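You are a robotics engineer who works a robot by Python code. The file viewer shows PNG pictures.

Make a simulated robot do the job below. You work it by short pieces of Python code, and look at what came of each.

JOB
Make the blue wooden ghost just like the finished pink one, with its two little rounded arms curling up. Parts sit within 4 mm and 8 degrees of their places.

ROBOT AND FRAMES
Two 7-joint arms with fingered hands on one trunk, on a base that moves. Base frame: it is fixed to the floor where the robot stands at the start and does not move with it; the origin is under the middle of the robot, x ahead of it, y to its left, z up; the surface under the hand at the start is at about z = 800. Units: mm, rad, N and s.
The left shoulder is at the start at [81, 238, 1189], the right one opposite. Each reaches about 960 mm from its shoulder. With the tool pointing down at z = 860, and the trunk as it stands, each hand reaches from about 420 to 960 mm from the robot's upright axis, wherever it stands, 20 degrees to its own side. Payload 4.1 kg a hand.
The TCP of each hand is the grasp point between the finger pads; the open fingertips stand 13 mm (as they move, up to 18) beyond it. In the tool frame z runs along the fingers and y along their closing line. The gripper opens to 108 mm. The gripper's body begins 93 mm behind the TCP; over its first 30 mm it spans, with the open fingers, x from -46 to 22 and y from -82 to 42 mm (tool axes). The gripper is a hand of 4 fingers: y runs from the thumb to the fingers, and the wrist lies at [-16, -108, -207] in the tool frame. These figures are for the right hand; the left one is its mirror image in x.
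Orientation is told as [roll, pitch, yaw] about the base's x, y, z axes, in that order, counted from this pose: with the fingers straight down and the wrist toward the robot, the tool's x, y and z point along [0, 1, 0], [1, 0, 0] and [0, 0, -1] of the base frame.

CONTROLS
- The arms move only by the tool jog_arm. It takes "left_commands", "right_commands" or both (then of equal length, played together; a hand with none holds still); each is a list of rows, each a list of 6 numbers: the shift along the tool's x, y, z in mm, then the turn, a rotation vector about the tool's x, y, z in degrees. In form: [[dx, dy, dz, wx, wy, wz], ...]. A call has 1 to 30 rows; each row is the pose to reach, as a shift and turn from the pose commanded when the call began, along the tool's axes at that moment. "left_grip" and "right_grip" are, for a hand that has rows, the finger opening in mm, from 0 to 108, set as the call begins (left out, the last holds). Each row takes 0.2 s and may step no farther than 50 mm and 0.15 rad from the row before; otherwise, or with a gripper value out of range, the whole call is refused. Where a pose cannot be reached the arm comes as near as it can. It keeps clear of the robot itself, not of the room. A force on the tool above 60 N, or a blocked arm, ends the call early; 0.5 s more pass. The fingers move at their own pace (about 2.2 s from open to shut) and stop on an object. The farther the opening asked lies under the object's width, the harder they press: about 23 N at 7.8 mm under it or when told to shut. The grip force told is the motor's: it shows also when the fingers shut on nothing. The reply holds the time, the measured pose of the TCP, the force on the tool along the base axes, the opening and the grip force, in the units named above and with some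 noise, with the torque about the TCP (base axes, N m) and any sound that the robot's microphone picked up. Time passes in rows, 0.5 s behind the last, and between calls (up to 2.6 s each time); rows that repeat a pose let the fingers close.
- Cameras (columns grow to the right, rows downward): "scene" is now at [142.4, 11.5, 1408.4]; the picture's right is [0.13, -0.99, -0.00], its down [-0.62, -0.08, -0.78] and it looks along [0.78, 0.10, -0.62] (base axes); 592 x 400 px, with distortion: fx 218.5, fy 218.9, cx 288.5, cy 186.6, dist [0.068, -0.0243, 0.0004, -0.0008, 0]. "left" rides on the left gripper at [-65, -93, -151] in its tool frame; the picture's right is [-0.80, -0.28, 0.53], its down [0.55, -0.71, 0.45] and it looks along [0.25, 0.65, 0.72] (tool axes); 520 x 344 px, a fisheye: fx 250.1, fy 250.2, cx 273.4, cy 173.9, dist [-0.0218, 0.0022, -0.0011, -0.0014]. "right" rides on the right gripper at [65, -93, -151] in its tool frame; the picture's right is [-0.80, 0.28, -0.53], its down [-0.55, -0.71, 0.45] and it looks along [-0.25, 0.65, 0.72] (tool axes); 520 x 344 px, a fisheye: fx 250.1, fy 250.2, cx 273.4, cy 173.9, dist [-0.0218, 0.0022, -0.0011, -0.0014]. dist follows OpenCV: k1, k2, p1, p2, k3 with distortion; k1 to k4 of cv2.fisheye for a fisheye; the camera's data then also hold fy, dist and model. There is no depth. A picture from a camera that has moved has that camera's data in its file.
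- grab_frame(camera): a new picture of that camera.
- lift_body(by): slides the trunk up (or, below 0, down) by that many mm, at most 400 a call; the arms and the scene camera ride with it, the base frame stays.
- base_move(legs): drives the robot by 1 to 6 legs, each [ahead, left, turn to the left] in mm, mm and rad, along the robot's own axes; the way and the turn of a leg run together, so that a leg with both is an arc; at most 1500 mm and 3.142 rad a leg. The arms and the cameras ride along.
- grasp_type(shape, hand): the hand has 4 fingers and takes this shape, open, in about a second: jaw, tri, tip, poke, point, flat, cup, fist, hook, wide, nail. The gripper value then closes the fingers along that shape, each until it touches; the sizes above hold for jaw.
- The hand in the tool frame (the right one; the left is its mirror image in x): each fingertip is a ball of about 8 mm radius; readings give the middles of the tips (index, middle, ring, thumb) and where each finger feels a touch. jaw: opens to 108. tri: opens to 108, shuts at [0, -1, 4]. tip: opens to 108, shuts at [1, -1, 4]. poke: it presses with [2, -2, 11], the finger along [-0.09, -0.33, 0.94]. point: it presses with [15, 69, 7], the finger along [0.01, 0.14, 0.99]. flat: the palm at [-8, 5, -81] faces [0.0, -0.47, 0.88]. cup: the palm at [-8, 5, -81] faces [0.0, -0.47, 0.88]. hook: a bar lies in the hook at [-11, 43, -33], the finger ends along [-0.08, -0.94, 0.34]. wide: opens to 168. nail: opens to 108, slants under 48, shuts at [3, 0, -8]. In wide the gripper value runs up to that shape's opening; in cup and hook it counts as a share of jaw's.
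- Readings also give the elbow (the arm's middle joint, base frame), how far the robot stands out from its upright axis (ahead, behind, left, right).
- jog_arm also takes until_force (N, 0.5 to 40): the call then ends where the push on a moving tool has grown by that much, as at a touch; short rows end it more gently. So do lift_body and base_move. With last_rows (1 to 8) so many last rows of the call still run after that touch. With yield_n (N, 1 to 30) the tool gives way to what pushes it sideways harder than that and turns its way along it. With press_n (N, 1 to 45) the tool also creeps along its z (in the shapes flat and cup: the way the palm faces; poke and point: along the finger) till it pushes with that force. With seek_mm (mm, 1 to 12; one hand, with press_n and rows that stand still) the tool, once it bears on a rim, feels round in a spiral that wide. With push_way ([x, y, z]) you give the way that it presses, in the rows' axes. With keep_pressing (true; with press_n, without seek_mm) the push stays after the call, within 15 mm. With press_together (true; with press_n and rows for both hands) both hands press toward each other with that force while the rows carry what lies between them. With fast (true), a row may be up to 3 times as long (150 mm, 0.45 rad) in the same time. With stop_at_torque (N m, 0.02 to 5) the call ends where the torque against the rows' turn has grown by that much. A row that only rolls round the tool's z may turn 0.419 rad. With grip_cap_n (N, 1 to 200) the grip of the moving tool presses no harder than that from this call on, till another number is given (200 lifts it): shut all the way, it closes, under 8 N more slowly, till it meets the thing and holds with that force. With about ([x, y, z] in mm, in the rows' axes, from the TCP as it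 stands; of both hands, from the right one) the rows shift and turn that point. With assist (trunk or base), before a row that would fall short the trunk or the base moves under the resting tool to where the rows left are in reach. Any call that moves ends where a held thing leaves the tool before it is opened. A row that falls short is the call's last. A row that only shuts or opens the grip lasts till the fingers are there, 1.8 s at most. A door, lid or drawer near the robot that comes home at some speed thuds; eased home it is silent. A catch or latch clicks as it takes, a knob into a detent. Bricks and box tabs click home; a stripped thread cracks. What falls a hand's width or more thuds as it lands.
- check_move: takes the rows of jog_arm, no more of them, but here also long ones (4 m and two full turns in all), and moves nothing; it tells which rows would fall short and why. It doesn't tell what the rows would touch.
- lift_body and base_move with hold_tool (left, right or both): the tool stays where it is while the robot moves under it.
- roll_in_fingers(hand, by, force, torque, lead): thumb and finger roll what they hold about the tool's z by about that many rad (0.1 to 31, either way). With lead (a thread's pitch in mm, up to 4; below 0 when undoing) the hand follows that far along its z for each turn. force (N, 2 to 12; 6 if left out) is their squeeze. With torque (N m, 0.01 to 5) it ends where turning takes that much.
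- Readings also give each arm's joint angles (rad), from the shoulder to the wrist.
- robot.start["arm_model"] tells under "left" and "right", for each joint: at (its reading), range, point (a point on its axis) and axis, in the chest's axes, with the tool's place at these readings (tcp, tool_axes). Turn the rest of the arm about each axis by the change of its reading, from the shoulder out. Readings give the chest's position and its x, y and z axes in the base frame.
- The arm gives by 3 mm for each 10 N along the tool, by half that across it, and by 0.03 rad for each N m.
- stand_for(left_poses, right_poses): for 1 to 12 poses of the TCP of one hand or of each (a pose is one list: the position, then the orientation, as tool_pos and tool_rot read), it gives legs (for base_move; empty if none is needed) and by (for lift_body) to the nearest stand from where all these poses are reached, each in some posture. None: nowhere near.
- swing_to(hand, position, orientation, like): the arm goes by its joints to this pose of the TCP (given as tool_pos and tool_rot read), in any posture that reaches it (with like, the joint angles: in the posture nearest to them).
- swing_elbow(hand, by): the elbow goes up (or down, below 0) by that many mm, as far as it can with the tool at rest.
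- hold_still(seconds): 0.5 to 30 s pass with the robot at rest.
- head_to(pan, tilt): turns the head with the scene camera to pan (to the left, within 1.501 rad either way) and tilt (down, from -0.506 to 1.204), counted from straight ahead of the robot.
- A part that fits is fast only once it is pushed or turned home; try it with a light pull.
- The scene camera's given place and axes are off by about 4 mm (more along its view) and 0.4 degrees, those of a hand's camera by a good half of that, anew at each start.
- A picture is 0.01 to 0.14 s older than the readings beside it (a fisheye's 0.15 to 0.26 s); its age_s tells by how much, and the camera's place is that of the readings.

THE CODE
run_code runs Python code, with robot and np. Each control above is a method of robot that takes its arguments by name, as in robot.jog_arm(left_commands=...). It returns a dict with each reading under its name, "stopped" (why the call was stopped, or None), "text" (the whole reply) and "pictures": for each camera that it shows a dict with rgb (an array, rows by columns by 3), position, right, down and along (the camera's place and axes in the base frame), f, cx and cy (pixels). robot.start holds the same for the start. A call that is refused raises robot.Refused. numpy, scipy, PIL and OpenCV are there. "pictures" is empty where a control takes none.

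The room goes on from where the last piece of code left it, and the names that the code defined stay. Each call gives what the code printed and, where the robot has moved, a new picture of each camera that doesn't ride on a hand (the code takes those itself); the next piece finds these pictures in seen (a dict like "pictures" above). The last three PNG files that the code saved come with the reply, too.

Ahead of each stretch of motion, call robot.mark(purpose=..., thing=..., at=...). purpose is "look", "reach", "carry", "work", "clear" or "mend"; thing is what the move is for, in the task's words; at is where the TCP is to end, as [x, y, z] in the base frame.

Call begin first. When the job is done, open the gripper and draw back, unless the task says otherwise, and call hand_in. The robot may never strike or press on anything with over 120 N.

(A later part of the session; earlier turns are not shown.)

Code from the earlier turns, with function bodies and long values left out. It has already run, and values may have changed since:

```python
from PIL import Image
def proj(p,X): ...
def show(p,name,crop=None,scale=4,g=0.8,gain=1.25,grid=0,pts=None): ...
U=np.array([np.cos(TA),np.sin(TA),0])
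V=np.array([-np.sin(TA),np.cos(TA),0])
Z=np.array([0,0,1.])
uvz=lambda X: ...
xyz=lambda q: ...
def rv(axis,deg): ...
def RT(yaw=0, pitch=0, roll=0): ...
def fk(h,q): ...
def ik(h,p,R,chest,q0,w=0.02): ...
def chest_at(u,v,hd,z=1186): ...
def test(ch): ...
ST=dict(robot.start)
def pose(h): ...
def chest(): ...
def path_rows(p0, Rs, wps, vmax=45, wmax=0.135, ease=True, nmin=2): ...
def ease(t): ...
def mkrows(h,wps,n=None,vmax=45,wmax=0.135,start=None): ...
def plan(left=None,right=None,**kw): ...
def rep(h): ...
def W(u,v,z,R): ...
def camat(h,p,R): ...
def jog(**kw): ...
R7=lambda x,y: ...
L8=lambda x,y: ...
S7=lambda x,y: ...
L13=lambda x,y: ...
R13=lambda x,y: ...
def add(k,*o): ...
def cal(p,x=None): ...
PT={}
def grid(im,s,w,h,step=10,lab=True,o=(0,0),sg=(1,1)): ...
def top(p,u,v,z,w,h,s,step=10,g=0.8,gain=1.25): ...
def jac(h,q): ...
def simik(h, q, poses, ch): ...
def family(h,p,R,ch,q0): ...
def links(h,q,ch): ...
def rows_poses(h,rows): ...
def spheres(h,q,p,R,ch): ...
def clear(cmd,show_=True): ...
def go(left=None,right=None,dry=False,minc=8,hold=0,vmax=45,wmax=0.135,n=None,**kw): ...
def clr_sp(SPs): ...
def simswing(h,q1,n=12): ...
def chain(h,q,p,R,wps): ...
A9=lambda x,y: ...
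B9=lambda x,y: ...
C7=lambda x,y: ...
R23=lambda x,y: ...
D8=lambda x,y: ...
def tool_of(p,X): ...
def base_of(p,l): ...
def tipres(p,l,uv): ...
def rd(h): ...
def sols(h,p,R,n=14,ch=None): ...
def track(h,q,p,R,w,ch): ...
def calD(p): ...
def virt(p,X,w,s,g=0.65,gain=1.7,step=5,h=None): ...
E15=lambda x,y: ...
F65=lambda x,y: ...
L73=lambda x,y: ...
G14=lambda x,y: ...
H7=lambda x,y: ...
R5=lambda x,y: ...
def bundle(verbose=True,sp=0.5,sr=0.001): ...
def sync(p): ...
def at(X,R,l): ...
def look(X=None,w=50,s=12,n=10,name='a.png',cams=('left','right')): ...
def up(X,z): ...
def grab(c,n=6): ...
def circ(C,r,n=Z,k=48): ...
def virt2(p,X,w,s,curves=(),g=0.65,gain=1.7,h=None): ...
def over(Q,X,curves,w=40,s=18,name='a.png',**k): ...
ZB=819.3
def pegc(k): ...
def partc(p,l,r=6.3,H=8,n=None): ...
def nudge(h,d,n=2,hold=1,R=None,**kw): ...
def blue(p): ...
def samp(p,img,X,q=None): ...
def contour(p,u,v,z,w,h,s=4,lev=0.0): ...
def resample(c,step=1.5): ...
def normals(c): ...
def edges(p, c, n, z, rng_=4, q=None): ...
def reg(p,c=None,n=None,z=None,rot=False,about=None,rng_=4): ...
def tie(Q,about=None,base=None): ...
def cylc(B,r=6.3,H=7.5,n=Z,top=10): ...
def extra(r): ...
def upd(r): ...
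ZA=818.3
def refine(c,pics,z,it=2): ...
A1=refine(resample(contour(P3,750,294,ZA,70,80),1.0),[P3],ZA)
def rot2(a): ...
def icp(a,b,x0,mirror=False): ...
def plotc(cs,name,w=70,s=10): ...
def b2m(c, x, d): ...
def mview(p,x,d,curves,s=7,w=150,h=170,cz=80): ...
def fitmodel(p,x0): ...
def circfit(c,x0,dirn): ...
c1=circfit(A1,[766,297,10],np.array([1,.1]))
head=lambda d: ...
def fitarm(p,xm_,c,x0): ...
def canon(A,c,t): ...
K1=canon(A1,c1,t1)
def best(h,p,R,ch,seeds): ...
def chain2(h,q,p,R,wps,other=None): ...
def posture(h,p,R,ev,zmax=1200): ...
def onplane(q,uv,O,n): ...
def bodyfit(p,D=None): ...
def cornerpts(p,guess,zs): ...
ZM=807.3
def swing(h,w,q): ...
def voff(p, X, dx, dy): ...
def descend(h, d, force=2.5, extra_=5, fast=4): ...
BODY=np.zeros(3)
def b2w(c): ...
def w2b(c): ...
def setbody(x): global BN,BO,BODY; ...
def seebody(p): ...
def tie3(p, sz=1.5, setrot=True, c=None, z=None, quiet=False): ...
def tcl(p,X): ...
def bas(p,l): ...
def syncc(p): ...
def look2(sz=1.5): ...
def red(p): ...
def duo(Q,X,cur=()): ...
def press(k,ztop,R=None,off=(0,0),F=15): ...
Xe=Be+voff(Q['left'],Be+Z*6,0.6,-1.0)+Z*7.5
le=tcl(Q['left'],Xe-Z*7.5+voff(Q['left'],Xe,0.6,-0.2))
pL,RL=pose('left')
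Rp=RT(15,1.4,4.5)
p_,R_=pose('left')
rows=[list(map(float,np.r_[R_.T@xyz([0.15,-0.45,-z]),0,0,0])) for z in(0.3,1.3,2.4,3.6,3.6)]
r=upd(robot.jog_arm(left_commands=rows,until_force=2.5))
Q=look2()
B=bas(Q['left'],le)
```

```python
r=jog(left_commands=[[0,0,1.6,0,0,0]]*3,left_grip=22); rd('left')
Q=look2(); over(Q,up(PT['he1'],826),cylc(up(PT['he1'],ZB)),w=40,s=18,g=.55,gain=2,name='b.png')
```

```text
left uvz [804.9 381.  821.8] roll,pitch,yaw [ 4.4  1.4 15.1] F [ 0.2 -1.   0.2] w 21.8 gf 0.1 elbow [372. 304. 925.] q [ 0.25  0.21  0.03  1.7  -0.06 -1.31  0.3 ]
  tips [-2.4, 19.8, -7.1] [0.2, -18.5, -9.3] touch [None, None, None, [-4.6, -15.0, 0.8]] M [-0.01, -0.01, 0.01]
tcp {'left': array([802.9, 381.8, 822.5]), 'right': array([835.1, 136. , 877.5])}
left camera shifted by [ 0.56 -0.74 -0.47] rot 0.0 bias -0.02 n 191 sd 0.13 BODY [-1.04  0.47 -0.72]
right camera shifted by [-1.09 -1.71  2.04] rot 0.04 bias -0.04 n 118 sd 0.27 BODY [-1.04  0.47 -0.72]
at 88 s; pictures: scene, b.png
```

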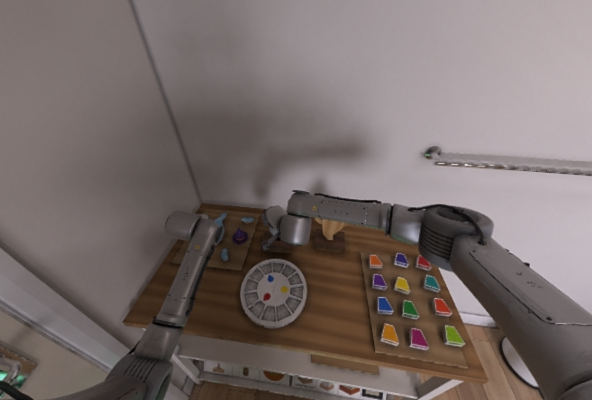

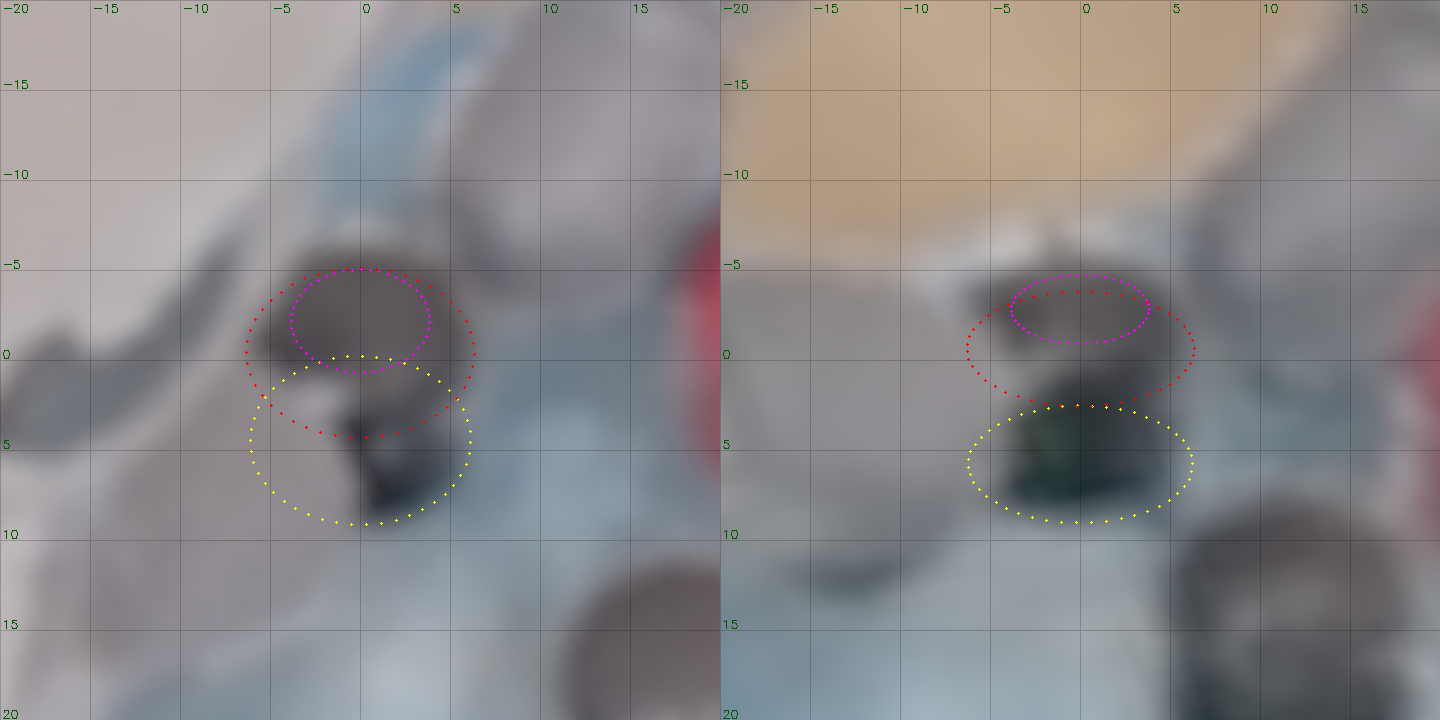

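```python
# dark-blob check that the eye stands where it should
def dark(p,X): return samp(p,p['rgb'].astype(float).mean(2),np.array([X]))[0]
v1=dark(Q['left'],up(PT['he1'],829)); v0=dark(Q['left'],up(PT['he2'],829)); print(v1,v0)
assert v1<v0+25
def press(k,ztop,R=None,off=(0,0),F=15,via=None):
    robot_p,Rs=pose('left'); R=Rs if R is None else R
    tgt=at(up(PT[k],ztop+4)+xyz([off[0]-0.8,off[1],0]),R,[-3.7,0.0,1.0])
    go(left=[(up(robot_p,tgt[0][2]+1),Rs),tgt],n=4 if R is Rs else None)
    r=jog(left_commands=[[0]*6],left_grip=0,grip_cap_n=10)
    p_,R_=pose('left'); rows=[list(map(float,np.r_[R_.T@(-Z*z-U*0.2*max(z-5,0)),0,0,0])) for z in np.arange(2,18,1.5)]
    r=upd(robot.jog_arm(left_commands=rows,until_force=F)); print((r['stopped'] or '')[:70]); rd('left'); return r
robot.mark(purpose='work',thing='second black eye',at=up(PT['he1'],831).tolist())
press('he1',830.3)
Q=look2(); over(Q,up(PT['he1'],828),cylc(up(PT['he1'],ZB)),w=50,s=14)
```

```text
19.157184510246484 23.265536958782853
left 4 rows {'lwall': (80, 'cyl', 3), 'bwall': (181, 'fing', 2), 'table': (66, 'fing', 0), 'lever': (106, 'elbow', 3), 'model': (294, 'cam', 2)} maxerr 0.0 0.0 q [ 0.26  0.22  0.04  1.71 -0.05 -1.35  0.29] elbow [379. 309. 926.]
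arms (np.float64(113.6302869835078), 'cam', 'cam', 2)
left uvz [802.7 381.9 835.7] roll,pitch,yaw [ 4.4  1.4 15.1] F [ 0.  -0.6  0.1] w 21.8 gf 0.1 elbow [376. 307. 924.] q [ 0.26  0.21  0.04  1.73 -0.05 -1.35  0.29]
  tips [[-2.3, 18.8, -7.8], [9.9, -4.1, -51.2], [26.6, -7.7, -59.9], [0.2, -18.5, -9.3]]
HEARD snap
stopped in row 9 (left hand): the force on the tool changed by as much
left uvz [803.7 381.5 832.3] roll,pitch,yaw [ 4.1  2.1 15.1] F [1.1 0.8 1.5] w 0.3 gf 10.3 elbow [376. 306. 924.] q [ 0.25  0.21  0.04  1.72 -0.05 -1.33  0.29]
  tips [-3.7, 4.8, -7.7] [-3.1, -4.3, -9.0] touch None M [-0.04, -0.02, -0.01]
tcp {'left': array([804.3, 383.1, 833.4]), 'right': array([834.9, 136. , 877.9])}
left camera shifted by [ 1.08  1.   -0.97] rot -0.0 bias -0.06 n 211 sd 0.15 BODY [-1.07  0.52 -0.84]
right camera shifted by [ 0.18 -1.25  0.46] rot 0.0 bias -0.06 n 133 sd 0.18 BODY [-1.07  0.52 -0.84]
at 93 s; pictures: scene, a.png
```

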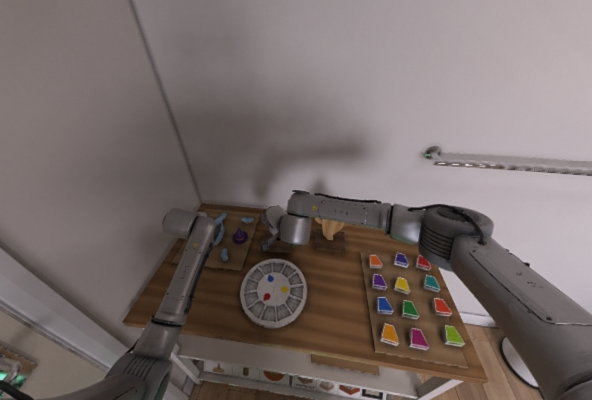

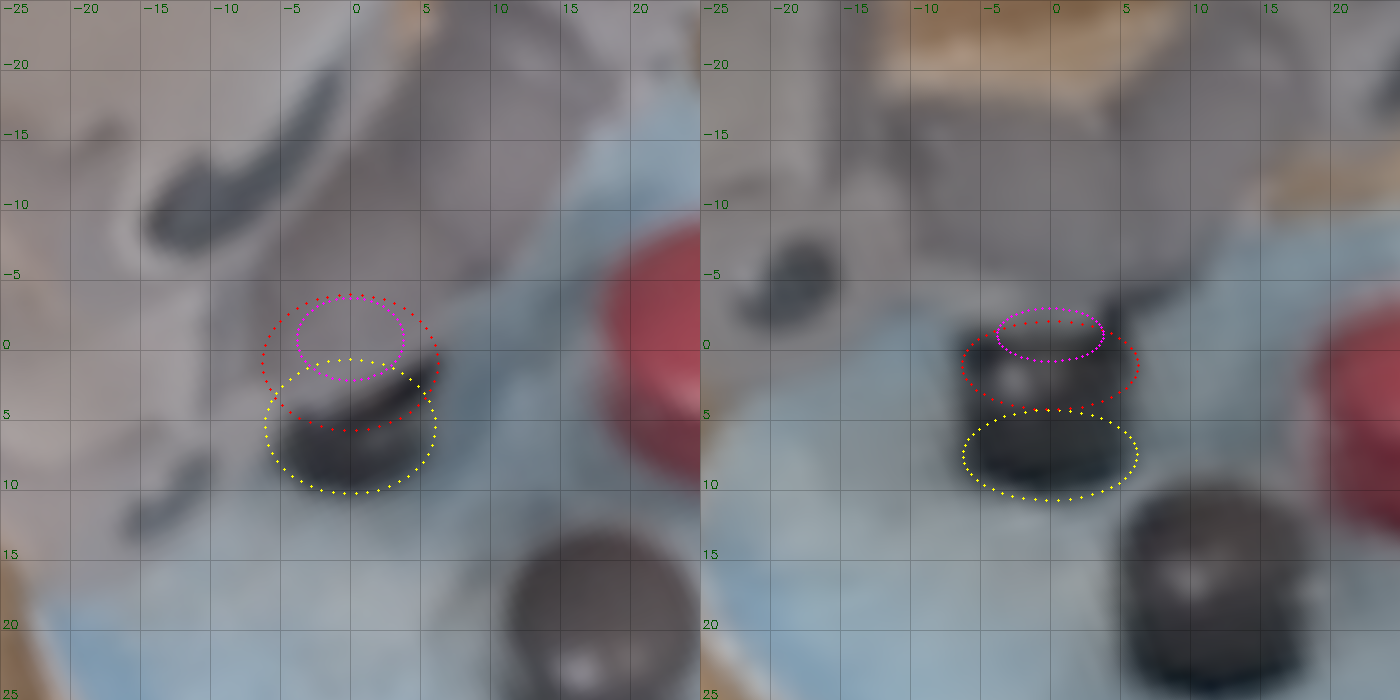

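```python
def hv(a): a=np.radians(a); return np.array([np.cos(a),np.sin(a)])
G1=xyz([*(c1[:2]+9*hv(-169.5)),ZM+8]); R1=RT(103,1,0); lg=np.array([-1.1,0,-6.8])
pL,RL=pose('left'); pR,RR=pose('right')
wl=[(pL+Z*16,RL),at(up(G1,862)+xyz([18,30,0]),RT(65),lg),at(up(G1,846),RT(100),lg),at(up(G1,831),R1,lg)]
wr=[W(805,72,880,RT(33,17,0))]
go(left=wl,right=wr,dry=True)
```

```text
left 18 rows {'lwall': (80, 'cyl', 0), 'bwall': (164, 'cam', 17), 'table': (63, 'fing', 17), 'lever': (104, 'elbow', 1), 'model': (164, 'wrist', 17)} maxerr 0.0 0.0 q [ 0.5  -0.21  0.22  1.31 -0.93 -1.85  1.64] elbow [443. 139. 960.]
right 18 rows {'lwall': (352, 'fing', 0), 'bwall': (159, 'fing', 0), 'table': (118, 'hand', 3), 'lever': (435, 'cam', 0), 'model': (39, 'hand', 17)} maxerr 0.0 0.0 q [ 1.15  0.52 -1.37  1.61 -2.77  0.81 -1.97] elbow [ 612. -339. 1163.]
arms (np.float64(39.465406121190156), 'fore', 'cam', 17)
every row is in reach
left fingertips at the last pose, as now bent (base frame): [[798.0, 163.0, 830.0], [786.0, 153.0, 886.0], [767.0, 151.0, 894.0], [797.0, 153.0, 832.0]]
right fingertips at the last pose, as now bent (base frame): [[828.0, -51.0, 883.0], [834.0, -68.0, 884.0], [840.0, -84.0, 888.0], [782.0, -82.0, 868.0]]
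at 93 s; pictures: scene
```

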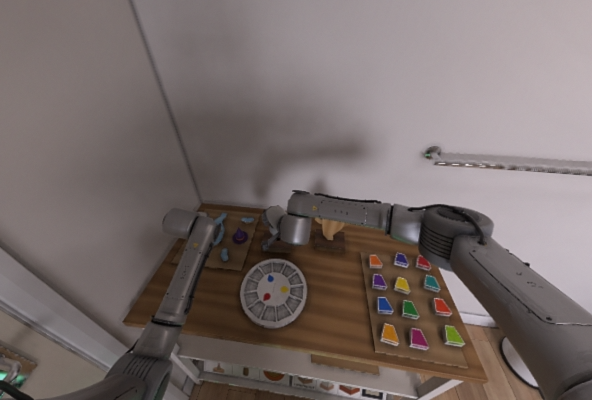

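```python
robot.mark(purpose='reach',thing='near blue arm',at=up(G1,809).tolist())
go(left=wl,right=wr,left_grip=32,hold=1)
RSTAT=False
Q=look(); tie3(Q['left']); syncc(Q['left']); show(Q['left'],'l.png',None,3); show(Q['right'],'r.png',(20,0,320,250),4)
print(reg(Q['left'],A1,normals(A1),ZA,rot=True,about=G1))
```

```text
left 19 rows {'lwall': (80, 'cyl', 0), 'bwall': (164, 'cam', 18), 'table': (63, 'fing', 18), 'lever': (104, 'elbow', 1), 'model': (164, 'wrist', 18)} maxerr 0.0 0.0 q [ 0.5  -0.21  0.22  1.31 -0.93 -1.85  1.64] elbow [443. 139. 960.]
right 19 rows {'lwall': (352, 'fing', 0), 'bwall': (159, 'fing', 0), 'table': (118, 'hand', 3), 'lever': (435, 'cam', 0), 'model': (39, 'hand', 18)} maxerr 0.0 0.0 q [ 1.15  0.52 -1.37  1.61 -2.77  0.81 -1.97] elbow [ 612. -339. 1163.]
arms (np.float64(39.465406121190156), 'fore', 'cam', 17)
left uvz [755.4 293.7 823.4] roll,pitch,yaw [  0.6   1.1 102.8] F [ 0.1  0.  -0.1] w 30.8 gf 0.1 elbow [438. 192. 947.] q [ 0.45 -0.06 -0.04  1.37 -0.69 -2.01  1.75]
  tips [[-1.0, 23.6, -6.3], [8.9, -4.0, -51.7], [27.1, -8.0, -60.4], [0.6, -25.0, -8.1]]
right uvz [802.7  71.4 879.2] roll,pitch,yaw [-0.2 17.1 33.3] F [-0.5 -1.   0.1] w 39.3 gf 0.0 elbow [ 612. -345. 1162.] q [ 1.15  0.53 -1.36  1.64 -2.78  0.83 -1.96]
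  tips [[7.6, 27.9, 5.0], [-9.6, 27.4, 3.3], [-26.8, 28.7, 0.4], [-2.1, -27.3, 3.0]]
tcp {'left': array([754.2, 294.3, 823.2]), 'right': array([803.9,  71.3, 880.7])}
left camera shifted by [ 2.62 -0.48  1.29] rot 0.0 bias -0.19 n 277 sd 0.26 BODY [-1.    0.4  -0.55]
(array([ 2.05, -0.23, -0.28, -0.45]), 67, 0.3082533014285602)
at 98 s; pictures: scene, l.png, r.png
```

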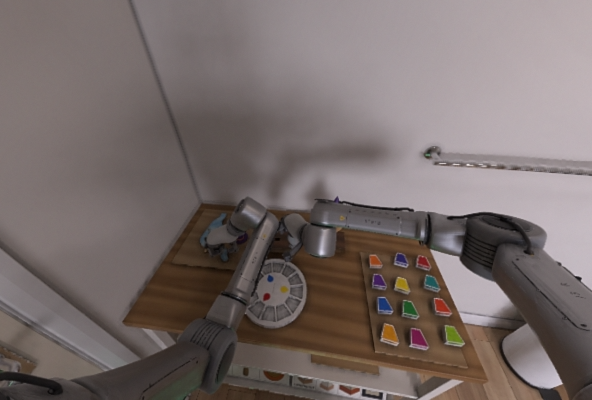

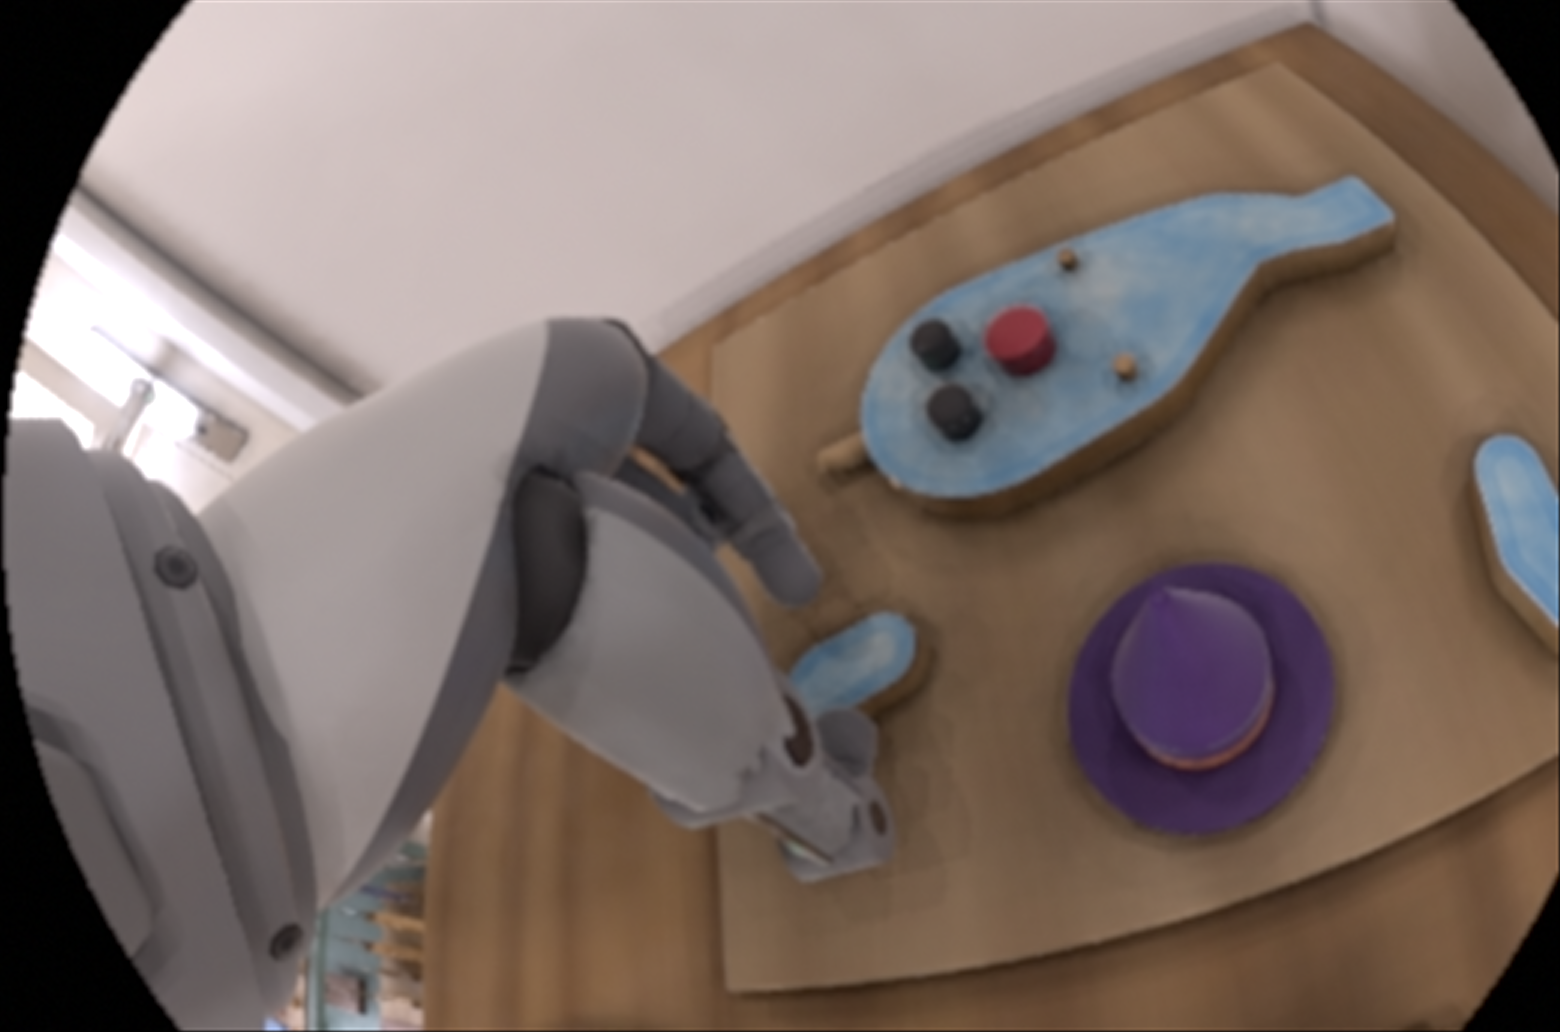

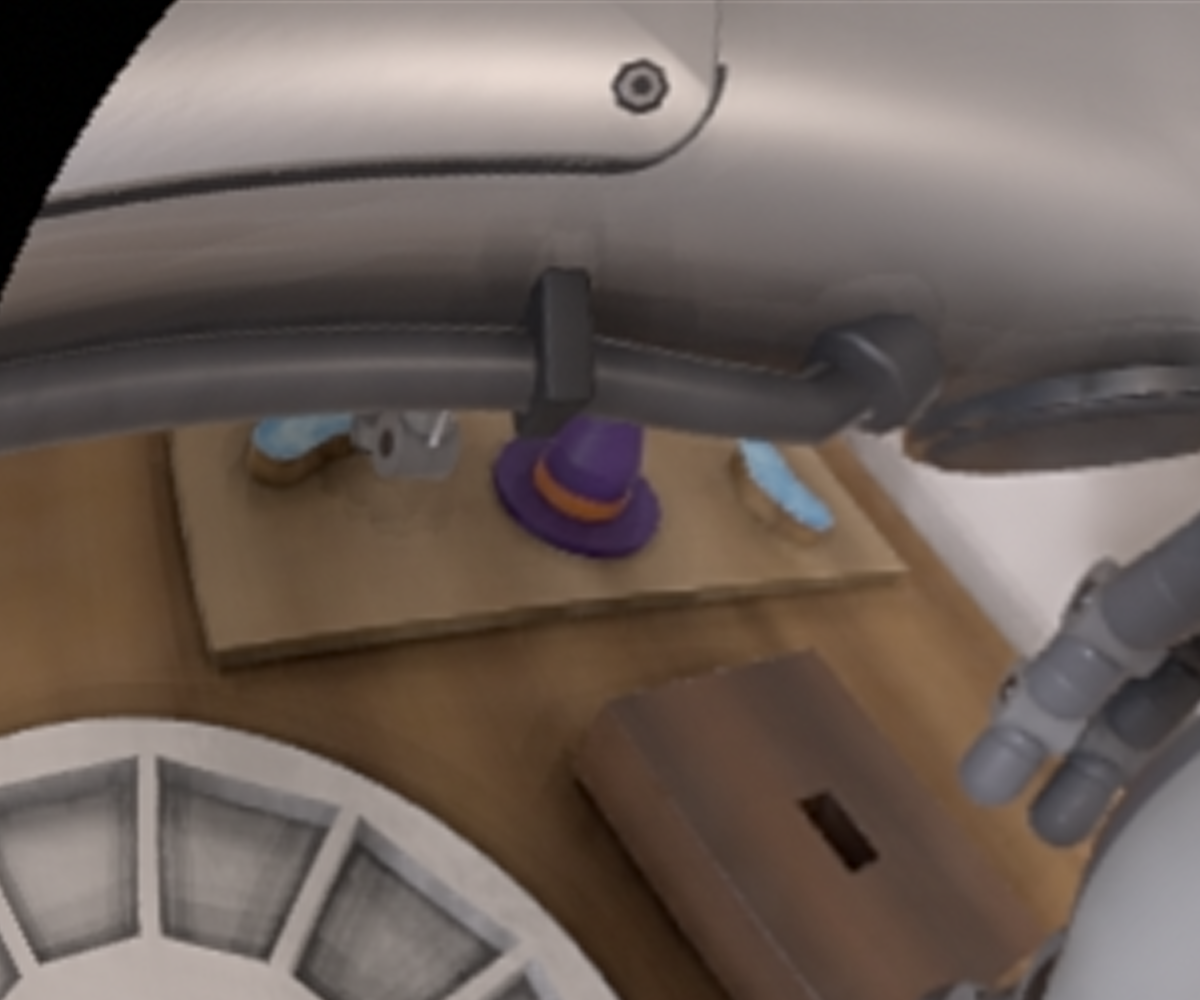

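```python
def armfit(p,K,x0,z,it=3,rng_=3):
    x=np.array(x0,float)
    for i in range(it):
        c=K@rot2(x[2]).T+x[:2]; d,n,sd=reg(p,c,normals(c),z,rot=True,about=xyz([*x[:2],0]),rng_=rng_); x+=d[[0,1,3]]
    return x,n,round(sd,2),round(d[2],2)
xa,n_,sd,bi=armfit(Q['left'],K1,[*c1[:2]+[2,0],-155.1],ZA); print(xa,n_,sd,bi)
G=xyz([*(xa[:2]+9*hv(xa[2]-14.4)),ZM+8]); d=G-bas(Q['left'],lg); print(uvz(d))
descend('left',d)
r=jog(left_commands=[[0]*6]*6,left_grip=0,grip_cap_n=6,press_n=3); rd('left')
Qg=look(); tie3(Qg['left']); syncc(Qg['left'])
xa,n_,sd,bi=armfit(Qg['left'],K1,xa,ZA); print(xa,n_,sd,bi,uvz(Qg['left']['tcpc']))
def armc(K,x,z,col=(0,255,0)): c=K@rot2(x[2]).T+x[:2]; return (xyz(np.c_[c,np.full(len(c),z)]),col)
Image.fromarray(virt2(Qg['left'],xyz([*xa[:2],ZA]),70,13,[armc(K1,xa,ZA),armc(K1,xa,ZM,(255,255,0))])).save('a.png')
```

```text
[ 768.38  296.62 -155.67] 71 0.25 -0.25
[  1.55   1.13 -16.01]
stop: stopped in row 6 (left hand): the force on the tool changed 
left uvz [756.7 295.1 809. ] roll,pitch,yaw [  0.6   1.1 102.8] F [-0.5 -0.2  0.9] w 32.4 gf 0.2 elbow [437. 197. 944.] q [ 0.45 -0.03 -0.07  1.34 -0.63 -2.    1.8 ]
  tips [-1.0, 23.6, -6.3] [-0.1, -24.1, -10.0] touch None M [0.01, -0.04, 0.02]
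left uvz [756.1 296.2 807.5] roll,pitch,yaw [  0.5   1.2 102.8] F [0.2 0.7 3.3] w 17.8 gf 6.0 elbow [437. 197. 944.] q [ 0.45 -0.04 -0.07  1.33 -0.63 -1.99  1.8 ]
  tips [-3.1, 14.8, -8.6] [-0.3, -17.0, -8.9] touch [[-3.2, 9.2, -6.0], None, None, [-1.4, -10.7, -9.3]] M [0.04, -0.03, 0.0]
tcp {'left': array([755.9, 297.3, 808.5]), 'right': array([803.7,  71.4, 880.7])}
left camera shifted by [ 2.48 -1.31 -0.24] rot 0.01 bias -0.21 n 268 sd 0.25 BODY [-0.95  0.31 -0.33]
[ 768.24  297.48 -153.55] 35 0.07 -0.01 [758.36 296.01 808.26]
at 102 s; pictures: scene, a.png
```

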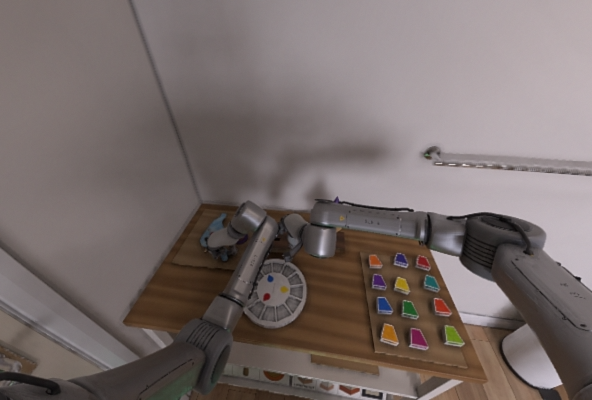

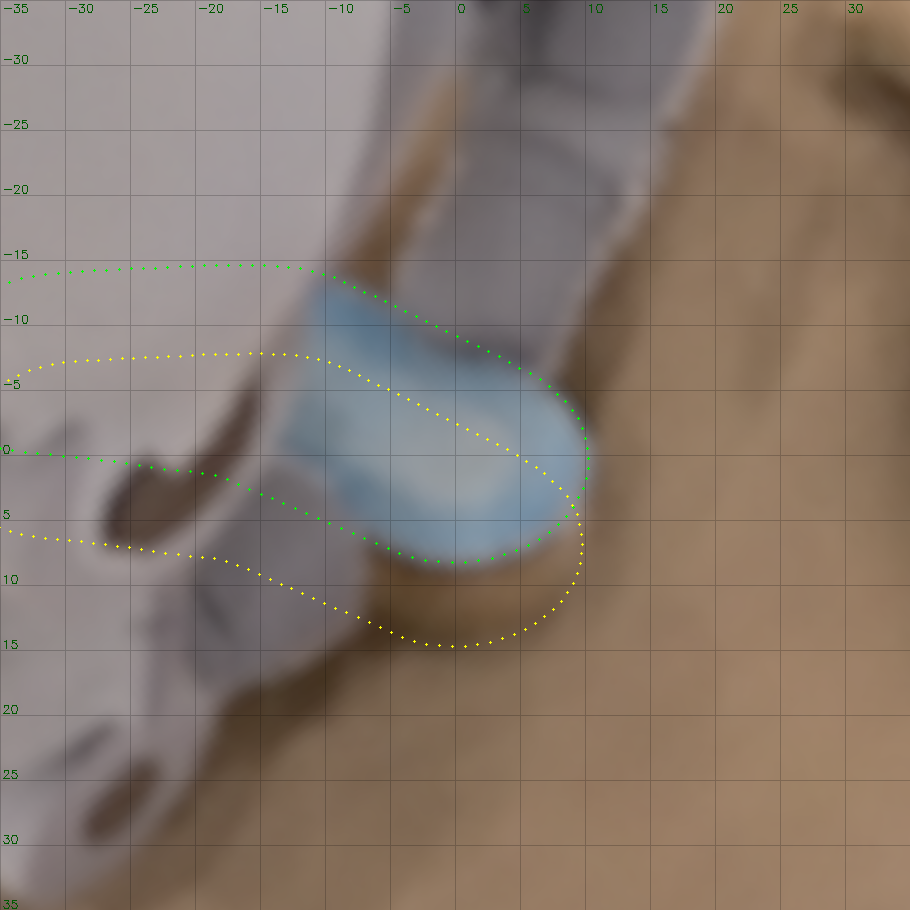

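```python
la=tcl(Qg['left'],xyz([*xa[:2],ZM])); Rg=Qg['left']['R'].copy(); ang0=-155.2; print(la)
rot_=110.6+BODY[2]-(ang0+360); Rp=rv(Z,rot_)@Rg; print(rot_)
robot.mark(purpose='carry',thing='near blue arm',at=at(up(PT['h1'],822),Rp,la)[0].tolist())
pL,RL=pose('left')
go(left=[(pL+Z*10,RL),(pL+Z*34+xyz([4,6,0]),rv(Z,-6)@RL),at(xyz([830,368,848]),rv(Z,rot_*0.72)@Rg,la),at(up(PT['h1'],840),Rp,la),at(up(PT['h1'],830),Rp,la)],hold=2)
Q=look2(); B=bas(Q['left'],la); print(uvz(B-PT['h1']),B[2])
def inhand(Q,K,la,ang0,Rg):
    p=Q['left']; B=bas(p,la); M=p['R']@Rg.T; c=K@rot2(ang0).T
    bot=B+xyz(np.c_[c,np.zeros(len(c))])@M.T; return [(bot,(255,255,0)),(bot+M@Z*11,(255,0,0)),(circ(B,2.5),(255,255,0))]
over(Q,up(PT['h1'],831)+V*8,pegc('h1')+inhand(Q,K1,la,ang0,Rg),w=64,s=12)
```

```text
[-9.97 -0.8   0.85]
-94.52918707935211
left 21 rows {'lwall': (25, 'elbow', 16), 'bwall': (134, 'fing', 20), 'table': (52, 'fing', 0), 'lever': (0, 'elbow', 16), 'model': (163, 'wrist', 0)} maxerr 0.0 0.0 q [ 0.33  0.51 -0.18  1.56  0.3  -1.17  0.42] elbow [403. 403. 975.]
arms (np.float64(47.12490172825052), 'wrist', 'hand', 0)
Traceback (most recent call last):
  File "code76", line 6, in <module>
    go(left=[(pL+Z*10,RL),(pL+Z*34+xyz([4,6,0]),rv(Z,-6)@RL),at(xyz([830,368,848]),rv(Z,rot_*0.72)@Rg,la),at(up(PT['h1'],840),Rp,la),at(up(PT['h1'],830),Rp,la)],hold=2)
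    ~~^^^^^^^^^^^^^^^^^^^^^^^^^^^^^^^^^^^^^^^^^^^^^^^^^^^^^^^^^^^^^^^^^^^^^^^^^^^^^^^^^^^^^^^^^^^^^^^^^^^^^^^^^^^^^^^^^^^^^^^^^^^^^^^^^^^^^^^^^^^^^^^^^^^^^^^^^^^^^^^^^^
  File "code15", line 39, in go
    assert c_>=minc,'too close'
           ^^^^^^^^
AssertionError: too close
at 102 s; pictures: none, as the robot has not moved
```

```python
go(left=[(pL+Z*10,RL),(pL+Z*38+xyz([3,4,0]),RL)],n=4)
w=at(up(PT['h1'],838),Rp,la); q=posture('left',*w,290); print(q); simswing('left',q,16)
```

```text
left 4 rows {'lwall': (168, 'fing', 3), 'bwall': (157, 'cam', 3), 'table': (54, 'fing', 0), 'lever': (203, 'upper', 0), 'model': (163, 'wrist', 0)} maxerr 0.0 0.0 q [ 0.5  -0.08  0.02  1.36 -0.73 -2.01  1.69] elbow [452. 183. 957.]
arms (np.float64(47.65610830978811), 'wrist', 'hand', 0)
left uvz [760.  299.2 845.3] roll,pitch,yaw [  0.6   1.1 102.8] F [-0.   1.2 -0.9] w 17.8 gf 5.9 elbow [449. 181. 954.] q [ 0.49 -0.08  0.02  1.38 -0.73 -2.02  1.68]
  tips [[-3.1, 14.8, -8.6], [9.9, -3.4, -62.9], [27.0, -4.3, -70.7], [-1.6, -16.5, -10.2]]
[ 0.4   0.19  0.22  1.54  0.09 -1.29  0.03]
{'lwall': (35, 'cyl', 15), 'bwall': (134, 'fing', 15), 'table': (44, 'fing', 8), 'lever': (118, 'elbow', 15), 'model': (168, 'wrist', 0)}
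[[758.0, 299.0, 849.0], [770.0, 309.0, 835.0], [781.0, 320.0, 824.0], [792.0, 331.0, 818.0], [804.0, 344.0, 816.0], [816.0, 359.0, 817.0], [830.0, 374.0, 823.0], [844.0, 392.0, 832.0]]
at 104 s; pictures: scene
```

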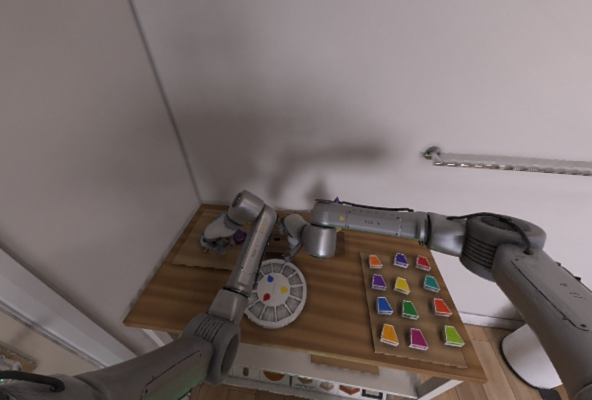

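```python
pL,RL=pose('left'); qn=np.array(ST['left_joint angles'])
w1=[at(xyz([800,335,850]),rv(Z,rot_*0.4)@Rg,la),at(xyz([830,368,850]),rv(Z,rot_*0.75)@Rg,la)]
w2=[at(up(PT['h1'],840),Rp,la),at(up(PT['h1'],830),Rp,la)]
chain2('left',qn,pL,RL,[('all',w1+w2)])
q_,p_,R_=chain2('left',qn,pL,RL,[('half',w1)])
sv=ST['left_joint angles']; ST['left_joint angles']=q_; simswing('left',q,12); ST['left_joint angles']=sv
```

```text
all err 0.0 0.0 [ 0.33  0.45 -0.11  1.55  0.26 -1.19  0.35] [406. 383. 965.] {'lwall': (36, 'cyl'), 'lever': (23, 'elbow')} (59, 'fore', 'cam', 0)
half err 0.0 0.0 [ 0.33  0.3  -0.09  1.64 -0.11 -1.43  0.72] [404. 329. 943.] {} (59, 'fore', 'cam', 0)
{'lwall': (35, 'cyl', 11), 'bwall': (134, 'fing', 11), 'table': (78, 'fing', 11), 'lever': (81, 'elbow', 0), 'model': (269, 'cam', 0)}
[[825.0, 377.0, 851.0], [830.0, 382.0, 850.0], [835.0, 387.0, 848.0], [840.0, 391.0, 846.0], [845.0, 395.0, 844.0], [849.0, 399.0, 841.0]]
at 104 s; pictures: none, as the robot has not moved
```

```python
go(left=w1)
w=at(up(PT['h1'],836),Rp,la); q=posture('left',*w,290); simswing('left',q,8)
swing('left',w,q)
pL,RL=pose('left')
go(left=[at(up(PT['h1'],829.5),Rp,la)],n=2,hold=2)
Q=look2(); B=bas(Q['left'],la); print(uvz(B-PT['h1']),B[2])
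def inhand(Q,K,la,ang0,Rg):
    p=Q['left']; B=bas(p,la); M=p['R']@Rg.T; c=K@rot2(ang0).T
    bot=B+xyz(np.c_[c,np.zeros(len(c))])@M.T; return [(bot,(255,255,0)),(bot+M@Z*11,(255,0,0)),(circ(B,2.5),(255,255,0))]
over(Q,up(PT['h1'],831)+V*8,pegc('h1')+inhand(Q,K1,la,ang0,Rg),w=64,s=12)
```

```text
left 12 rows {'lwall': (81, 'hand', 11), 'bwall': (160, 'cam', 0), 'table': (84, 'fing', 0), 'lever': (81, 'elbow', 11), 'model': (168, 'wrist', 0)} maxerr 0.0 0.0 q [ 0.33  0.3  -0.1   1.64 -0.11 -1.43  0.73] elbow [404. 330. 944.]
arms (np.float64(61.8721563979677), 'fore', 'cam', 0)
left uvz [825.4 379.7 850.3] roll,pitch,yaw [ 0.3  1.4 32.4] F [ 0.1  0.5 -0.5] w 17.8 gf 6.3 elbow [399. 352. 945.] q [ 0.31  0.36 -0.15  1.67 -0.07 -1.44  0.8 ]
  tips [[-3.1, 14.8, -8.6], [9.9, -3.4, -62.9], [27.0, -4.3, -70.7], [-1.6, -16.5, -10.2]]
{'lwall': (36, 'cyl', 7), 'bwall': (134, 'fing', 7), 'table': (76, 'fing', 7), 'lever': (58, 'elbow', 0), 'model': (273, 'cam', 0)}
[[821.0, 380.0, 853.0], [832.0, 388.0, 853.0], [841.0, 395.0, 850.0], [848.0, 399.0, 842.0]]
left uvz [851.3 401.  836.1] roll,pitch,yaw [0.7 1.1 8.6] F [-0.1  0.3 -0.6] w 17.8 gf 5.9 elbow [426. 290. 945.] q [ 0.4   0.17  0.23  1.55  0.07 -1.29  0.02]
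  tips [-3.1, 14.8, -8.6] [-1.6, -16.5, -10.2] touch [[-2.5, 10.4, -8.1], None, None, [-0.1, -10.5, -8.9]] M [0.0, -0.01, -0.01]
left 4 rows {'lwall': (36, 'cyl', 3), 'bwall': (133, 'fing', 0), 'table': (69, 'fing', 1), 'lever': (121, 'elbow', 0), 'model': (322, 'cam', 0)} maxerr 0.0 0.0 q [ 0.4   0.17  0.23  1.52  0.08 -1.27  0.02] elbow [429. 291. 945.]
arms (np.float64(202.63428894292127), 'cam', 'fing', 0)
left uvz [851.  401.8 830.7] roll,pitch,yaw [0.2 1.6 8. ] F [-0.1 -0.2 -0.4] w 17.8 gf 6.0 elbow [419. 305. 944.] q [ 0.38  0.21  0.18  1.55  0.12 -1.26  0.06]
  tips [[-3.1, 14.8, -8.6], [9.9, -3.4, -62.9], [27.0, -4.3, -70.7], [-1.6, -16.5, -10.2]]
tcp {'left': array([851.1, 402.6, 831.6]), 'right': array([804. ,  70.7, 880.6])}
left camera shifted by [ 1.9   1.05 -1.09] rot 0.0 bias -0.07 n 239 sd 0.12 BODY [-0.97  0.35 -0.43]
right camera shifted by [ 0.66 -1.27  0.22] rot 0.74 bias -0.04 n 88 sd 0.18 BODY [-0.97  0.35 -0.43]
[1.74 2.69 7.57] 829.5672367440304
at 110 s; pictures: scene, a.png
```

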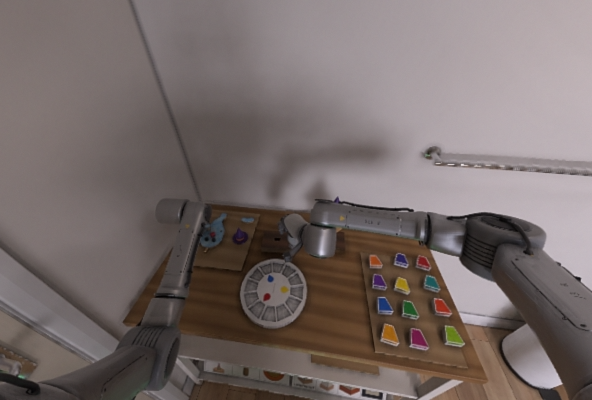

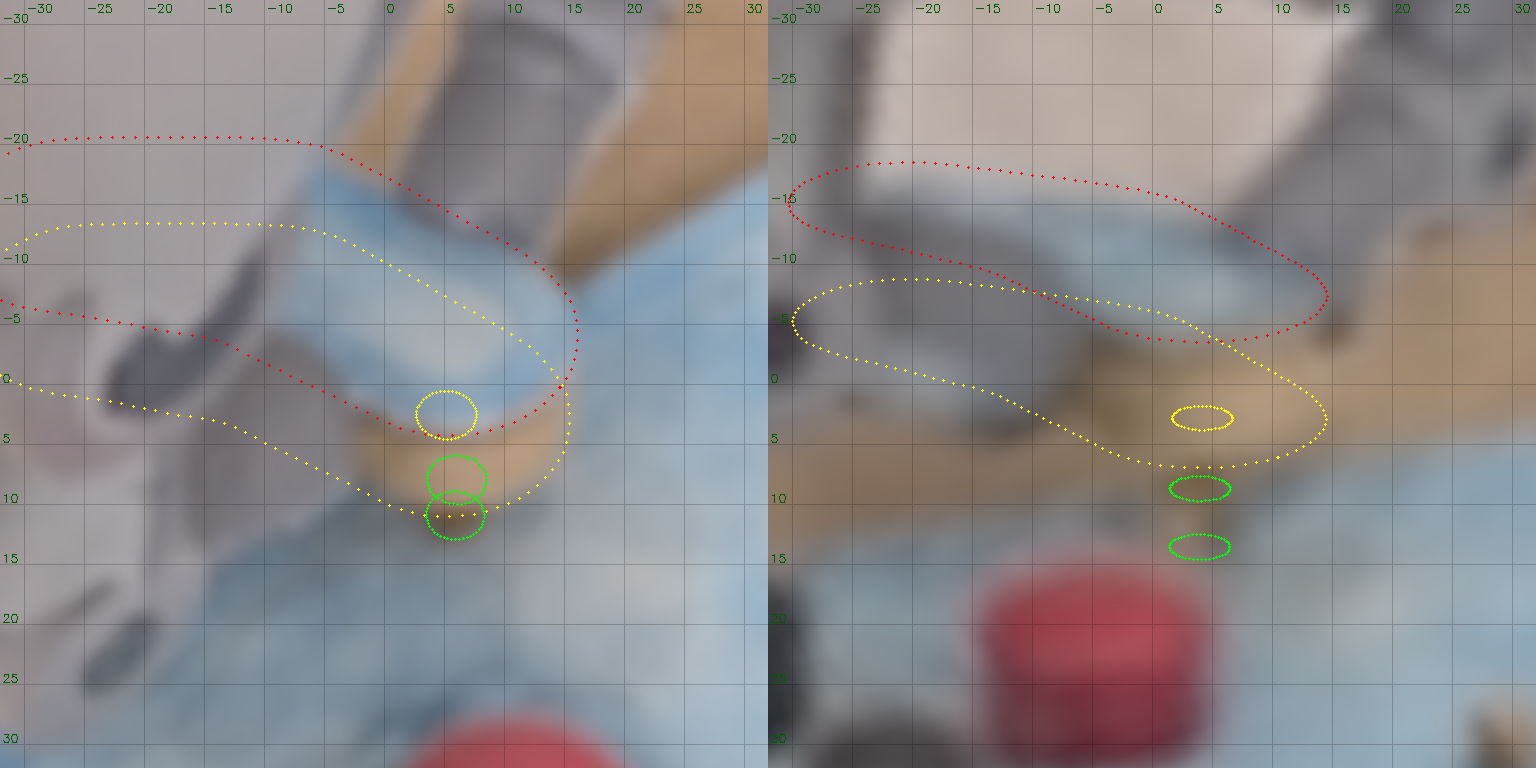

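```python
Qh=Q
nudge('left',xyz([-1.7,-2.3,-2.6]),n=2,hold=2)
Q=look2(); B=bas(Q['left'],la); print(uvz(B-PT['h1']),B[2])
over(Q,up(PT['h1'],831)+V*8,pegc('h1')+inhand(Q,K1,la,ang0,Rg),w=64,s=12)
ims=[]
for q_ in(Qg,Q):
    p=q_['left']; show(p,'t.png',(255,195,315,250),13,g=.8,gain=1.4,pts=proj(calD(p),inhand(q_,K1,la,ang0,Rg)[1][0])); ims.append(np.array(Image.open('t.png')))
Image.fromarray(np.hstack(ims)).save('t.png')
```

```text
left uvz [848.3 397.7 828. ] roll,pitch,yaw [0.2 1.6 8. ] F [ 0.5 -0.2 -0.2] w 17.8 gf 5.8 elbow [420. 302. 943.] q [ 0.37  0.2   0.18  1.56  0.11 -1.26  0.06]
  tips [-3.1, 14.8, -8.6] [-1.6, -16.5, -10.2] touch [[-1.8, 10.5, -8.1], None, None, [-0.7, -9.9, -8.7]] M [0.0, 0.02, -0.01]
tcp {'left': array([848.3, 399. , 828.9]), 'right': array([804. ,  70.6, 880.5])}
left camera shifted by [ 1.99  1.35 -0.15] rot 0.0 bias -0.06 n 235 sd 0.12 BODY [-0.95  0.31 -0.34]
right camera shifted by [ 0.37 -1.45  0.54] rot 0.53 bias -0.07 n 87 sd 0.2 BODY [-0.95  0.31 -0.34]
[-0.95 -0.67  5.84] 827.842672653041
at 111 s; pictures: scene, a.png, t.png
```

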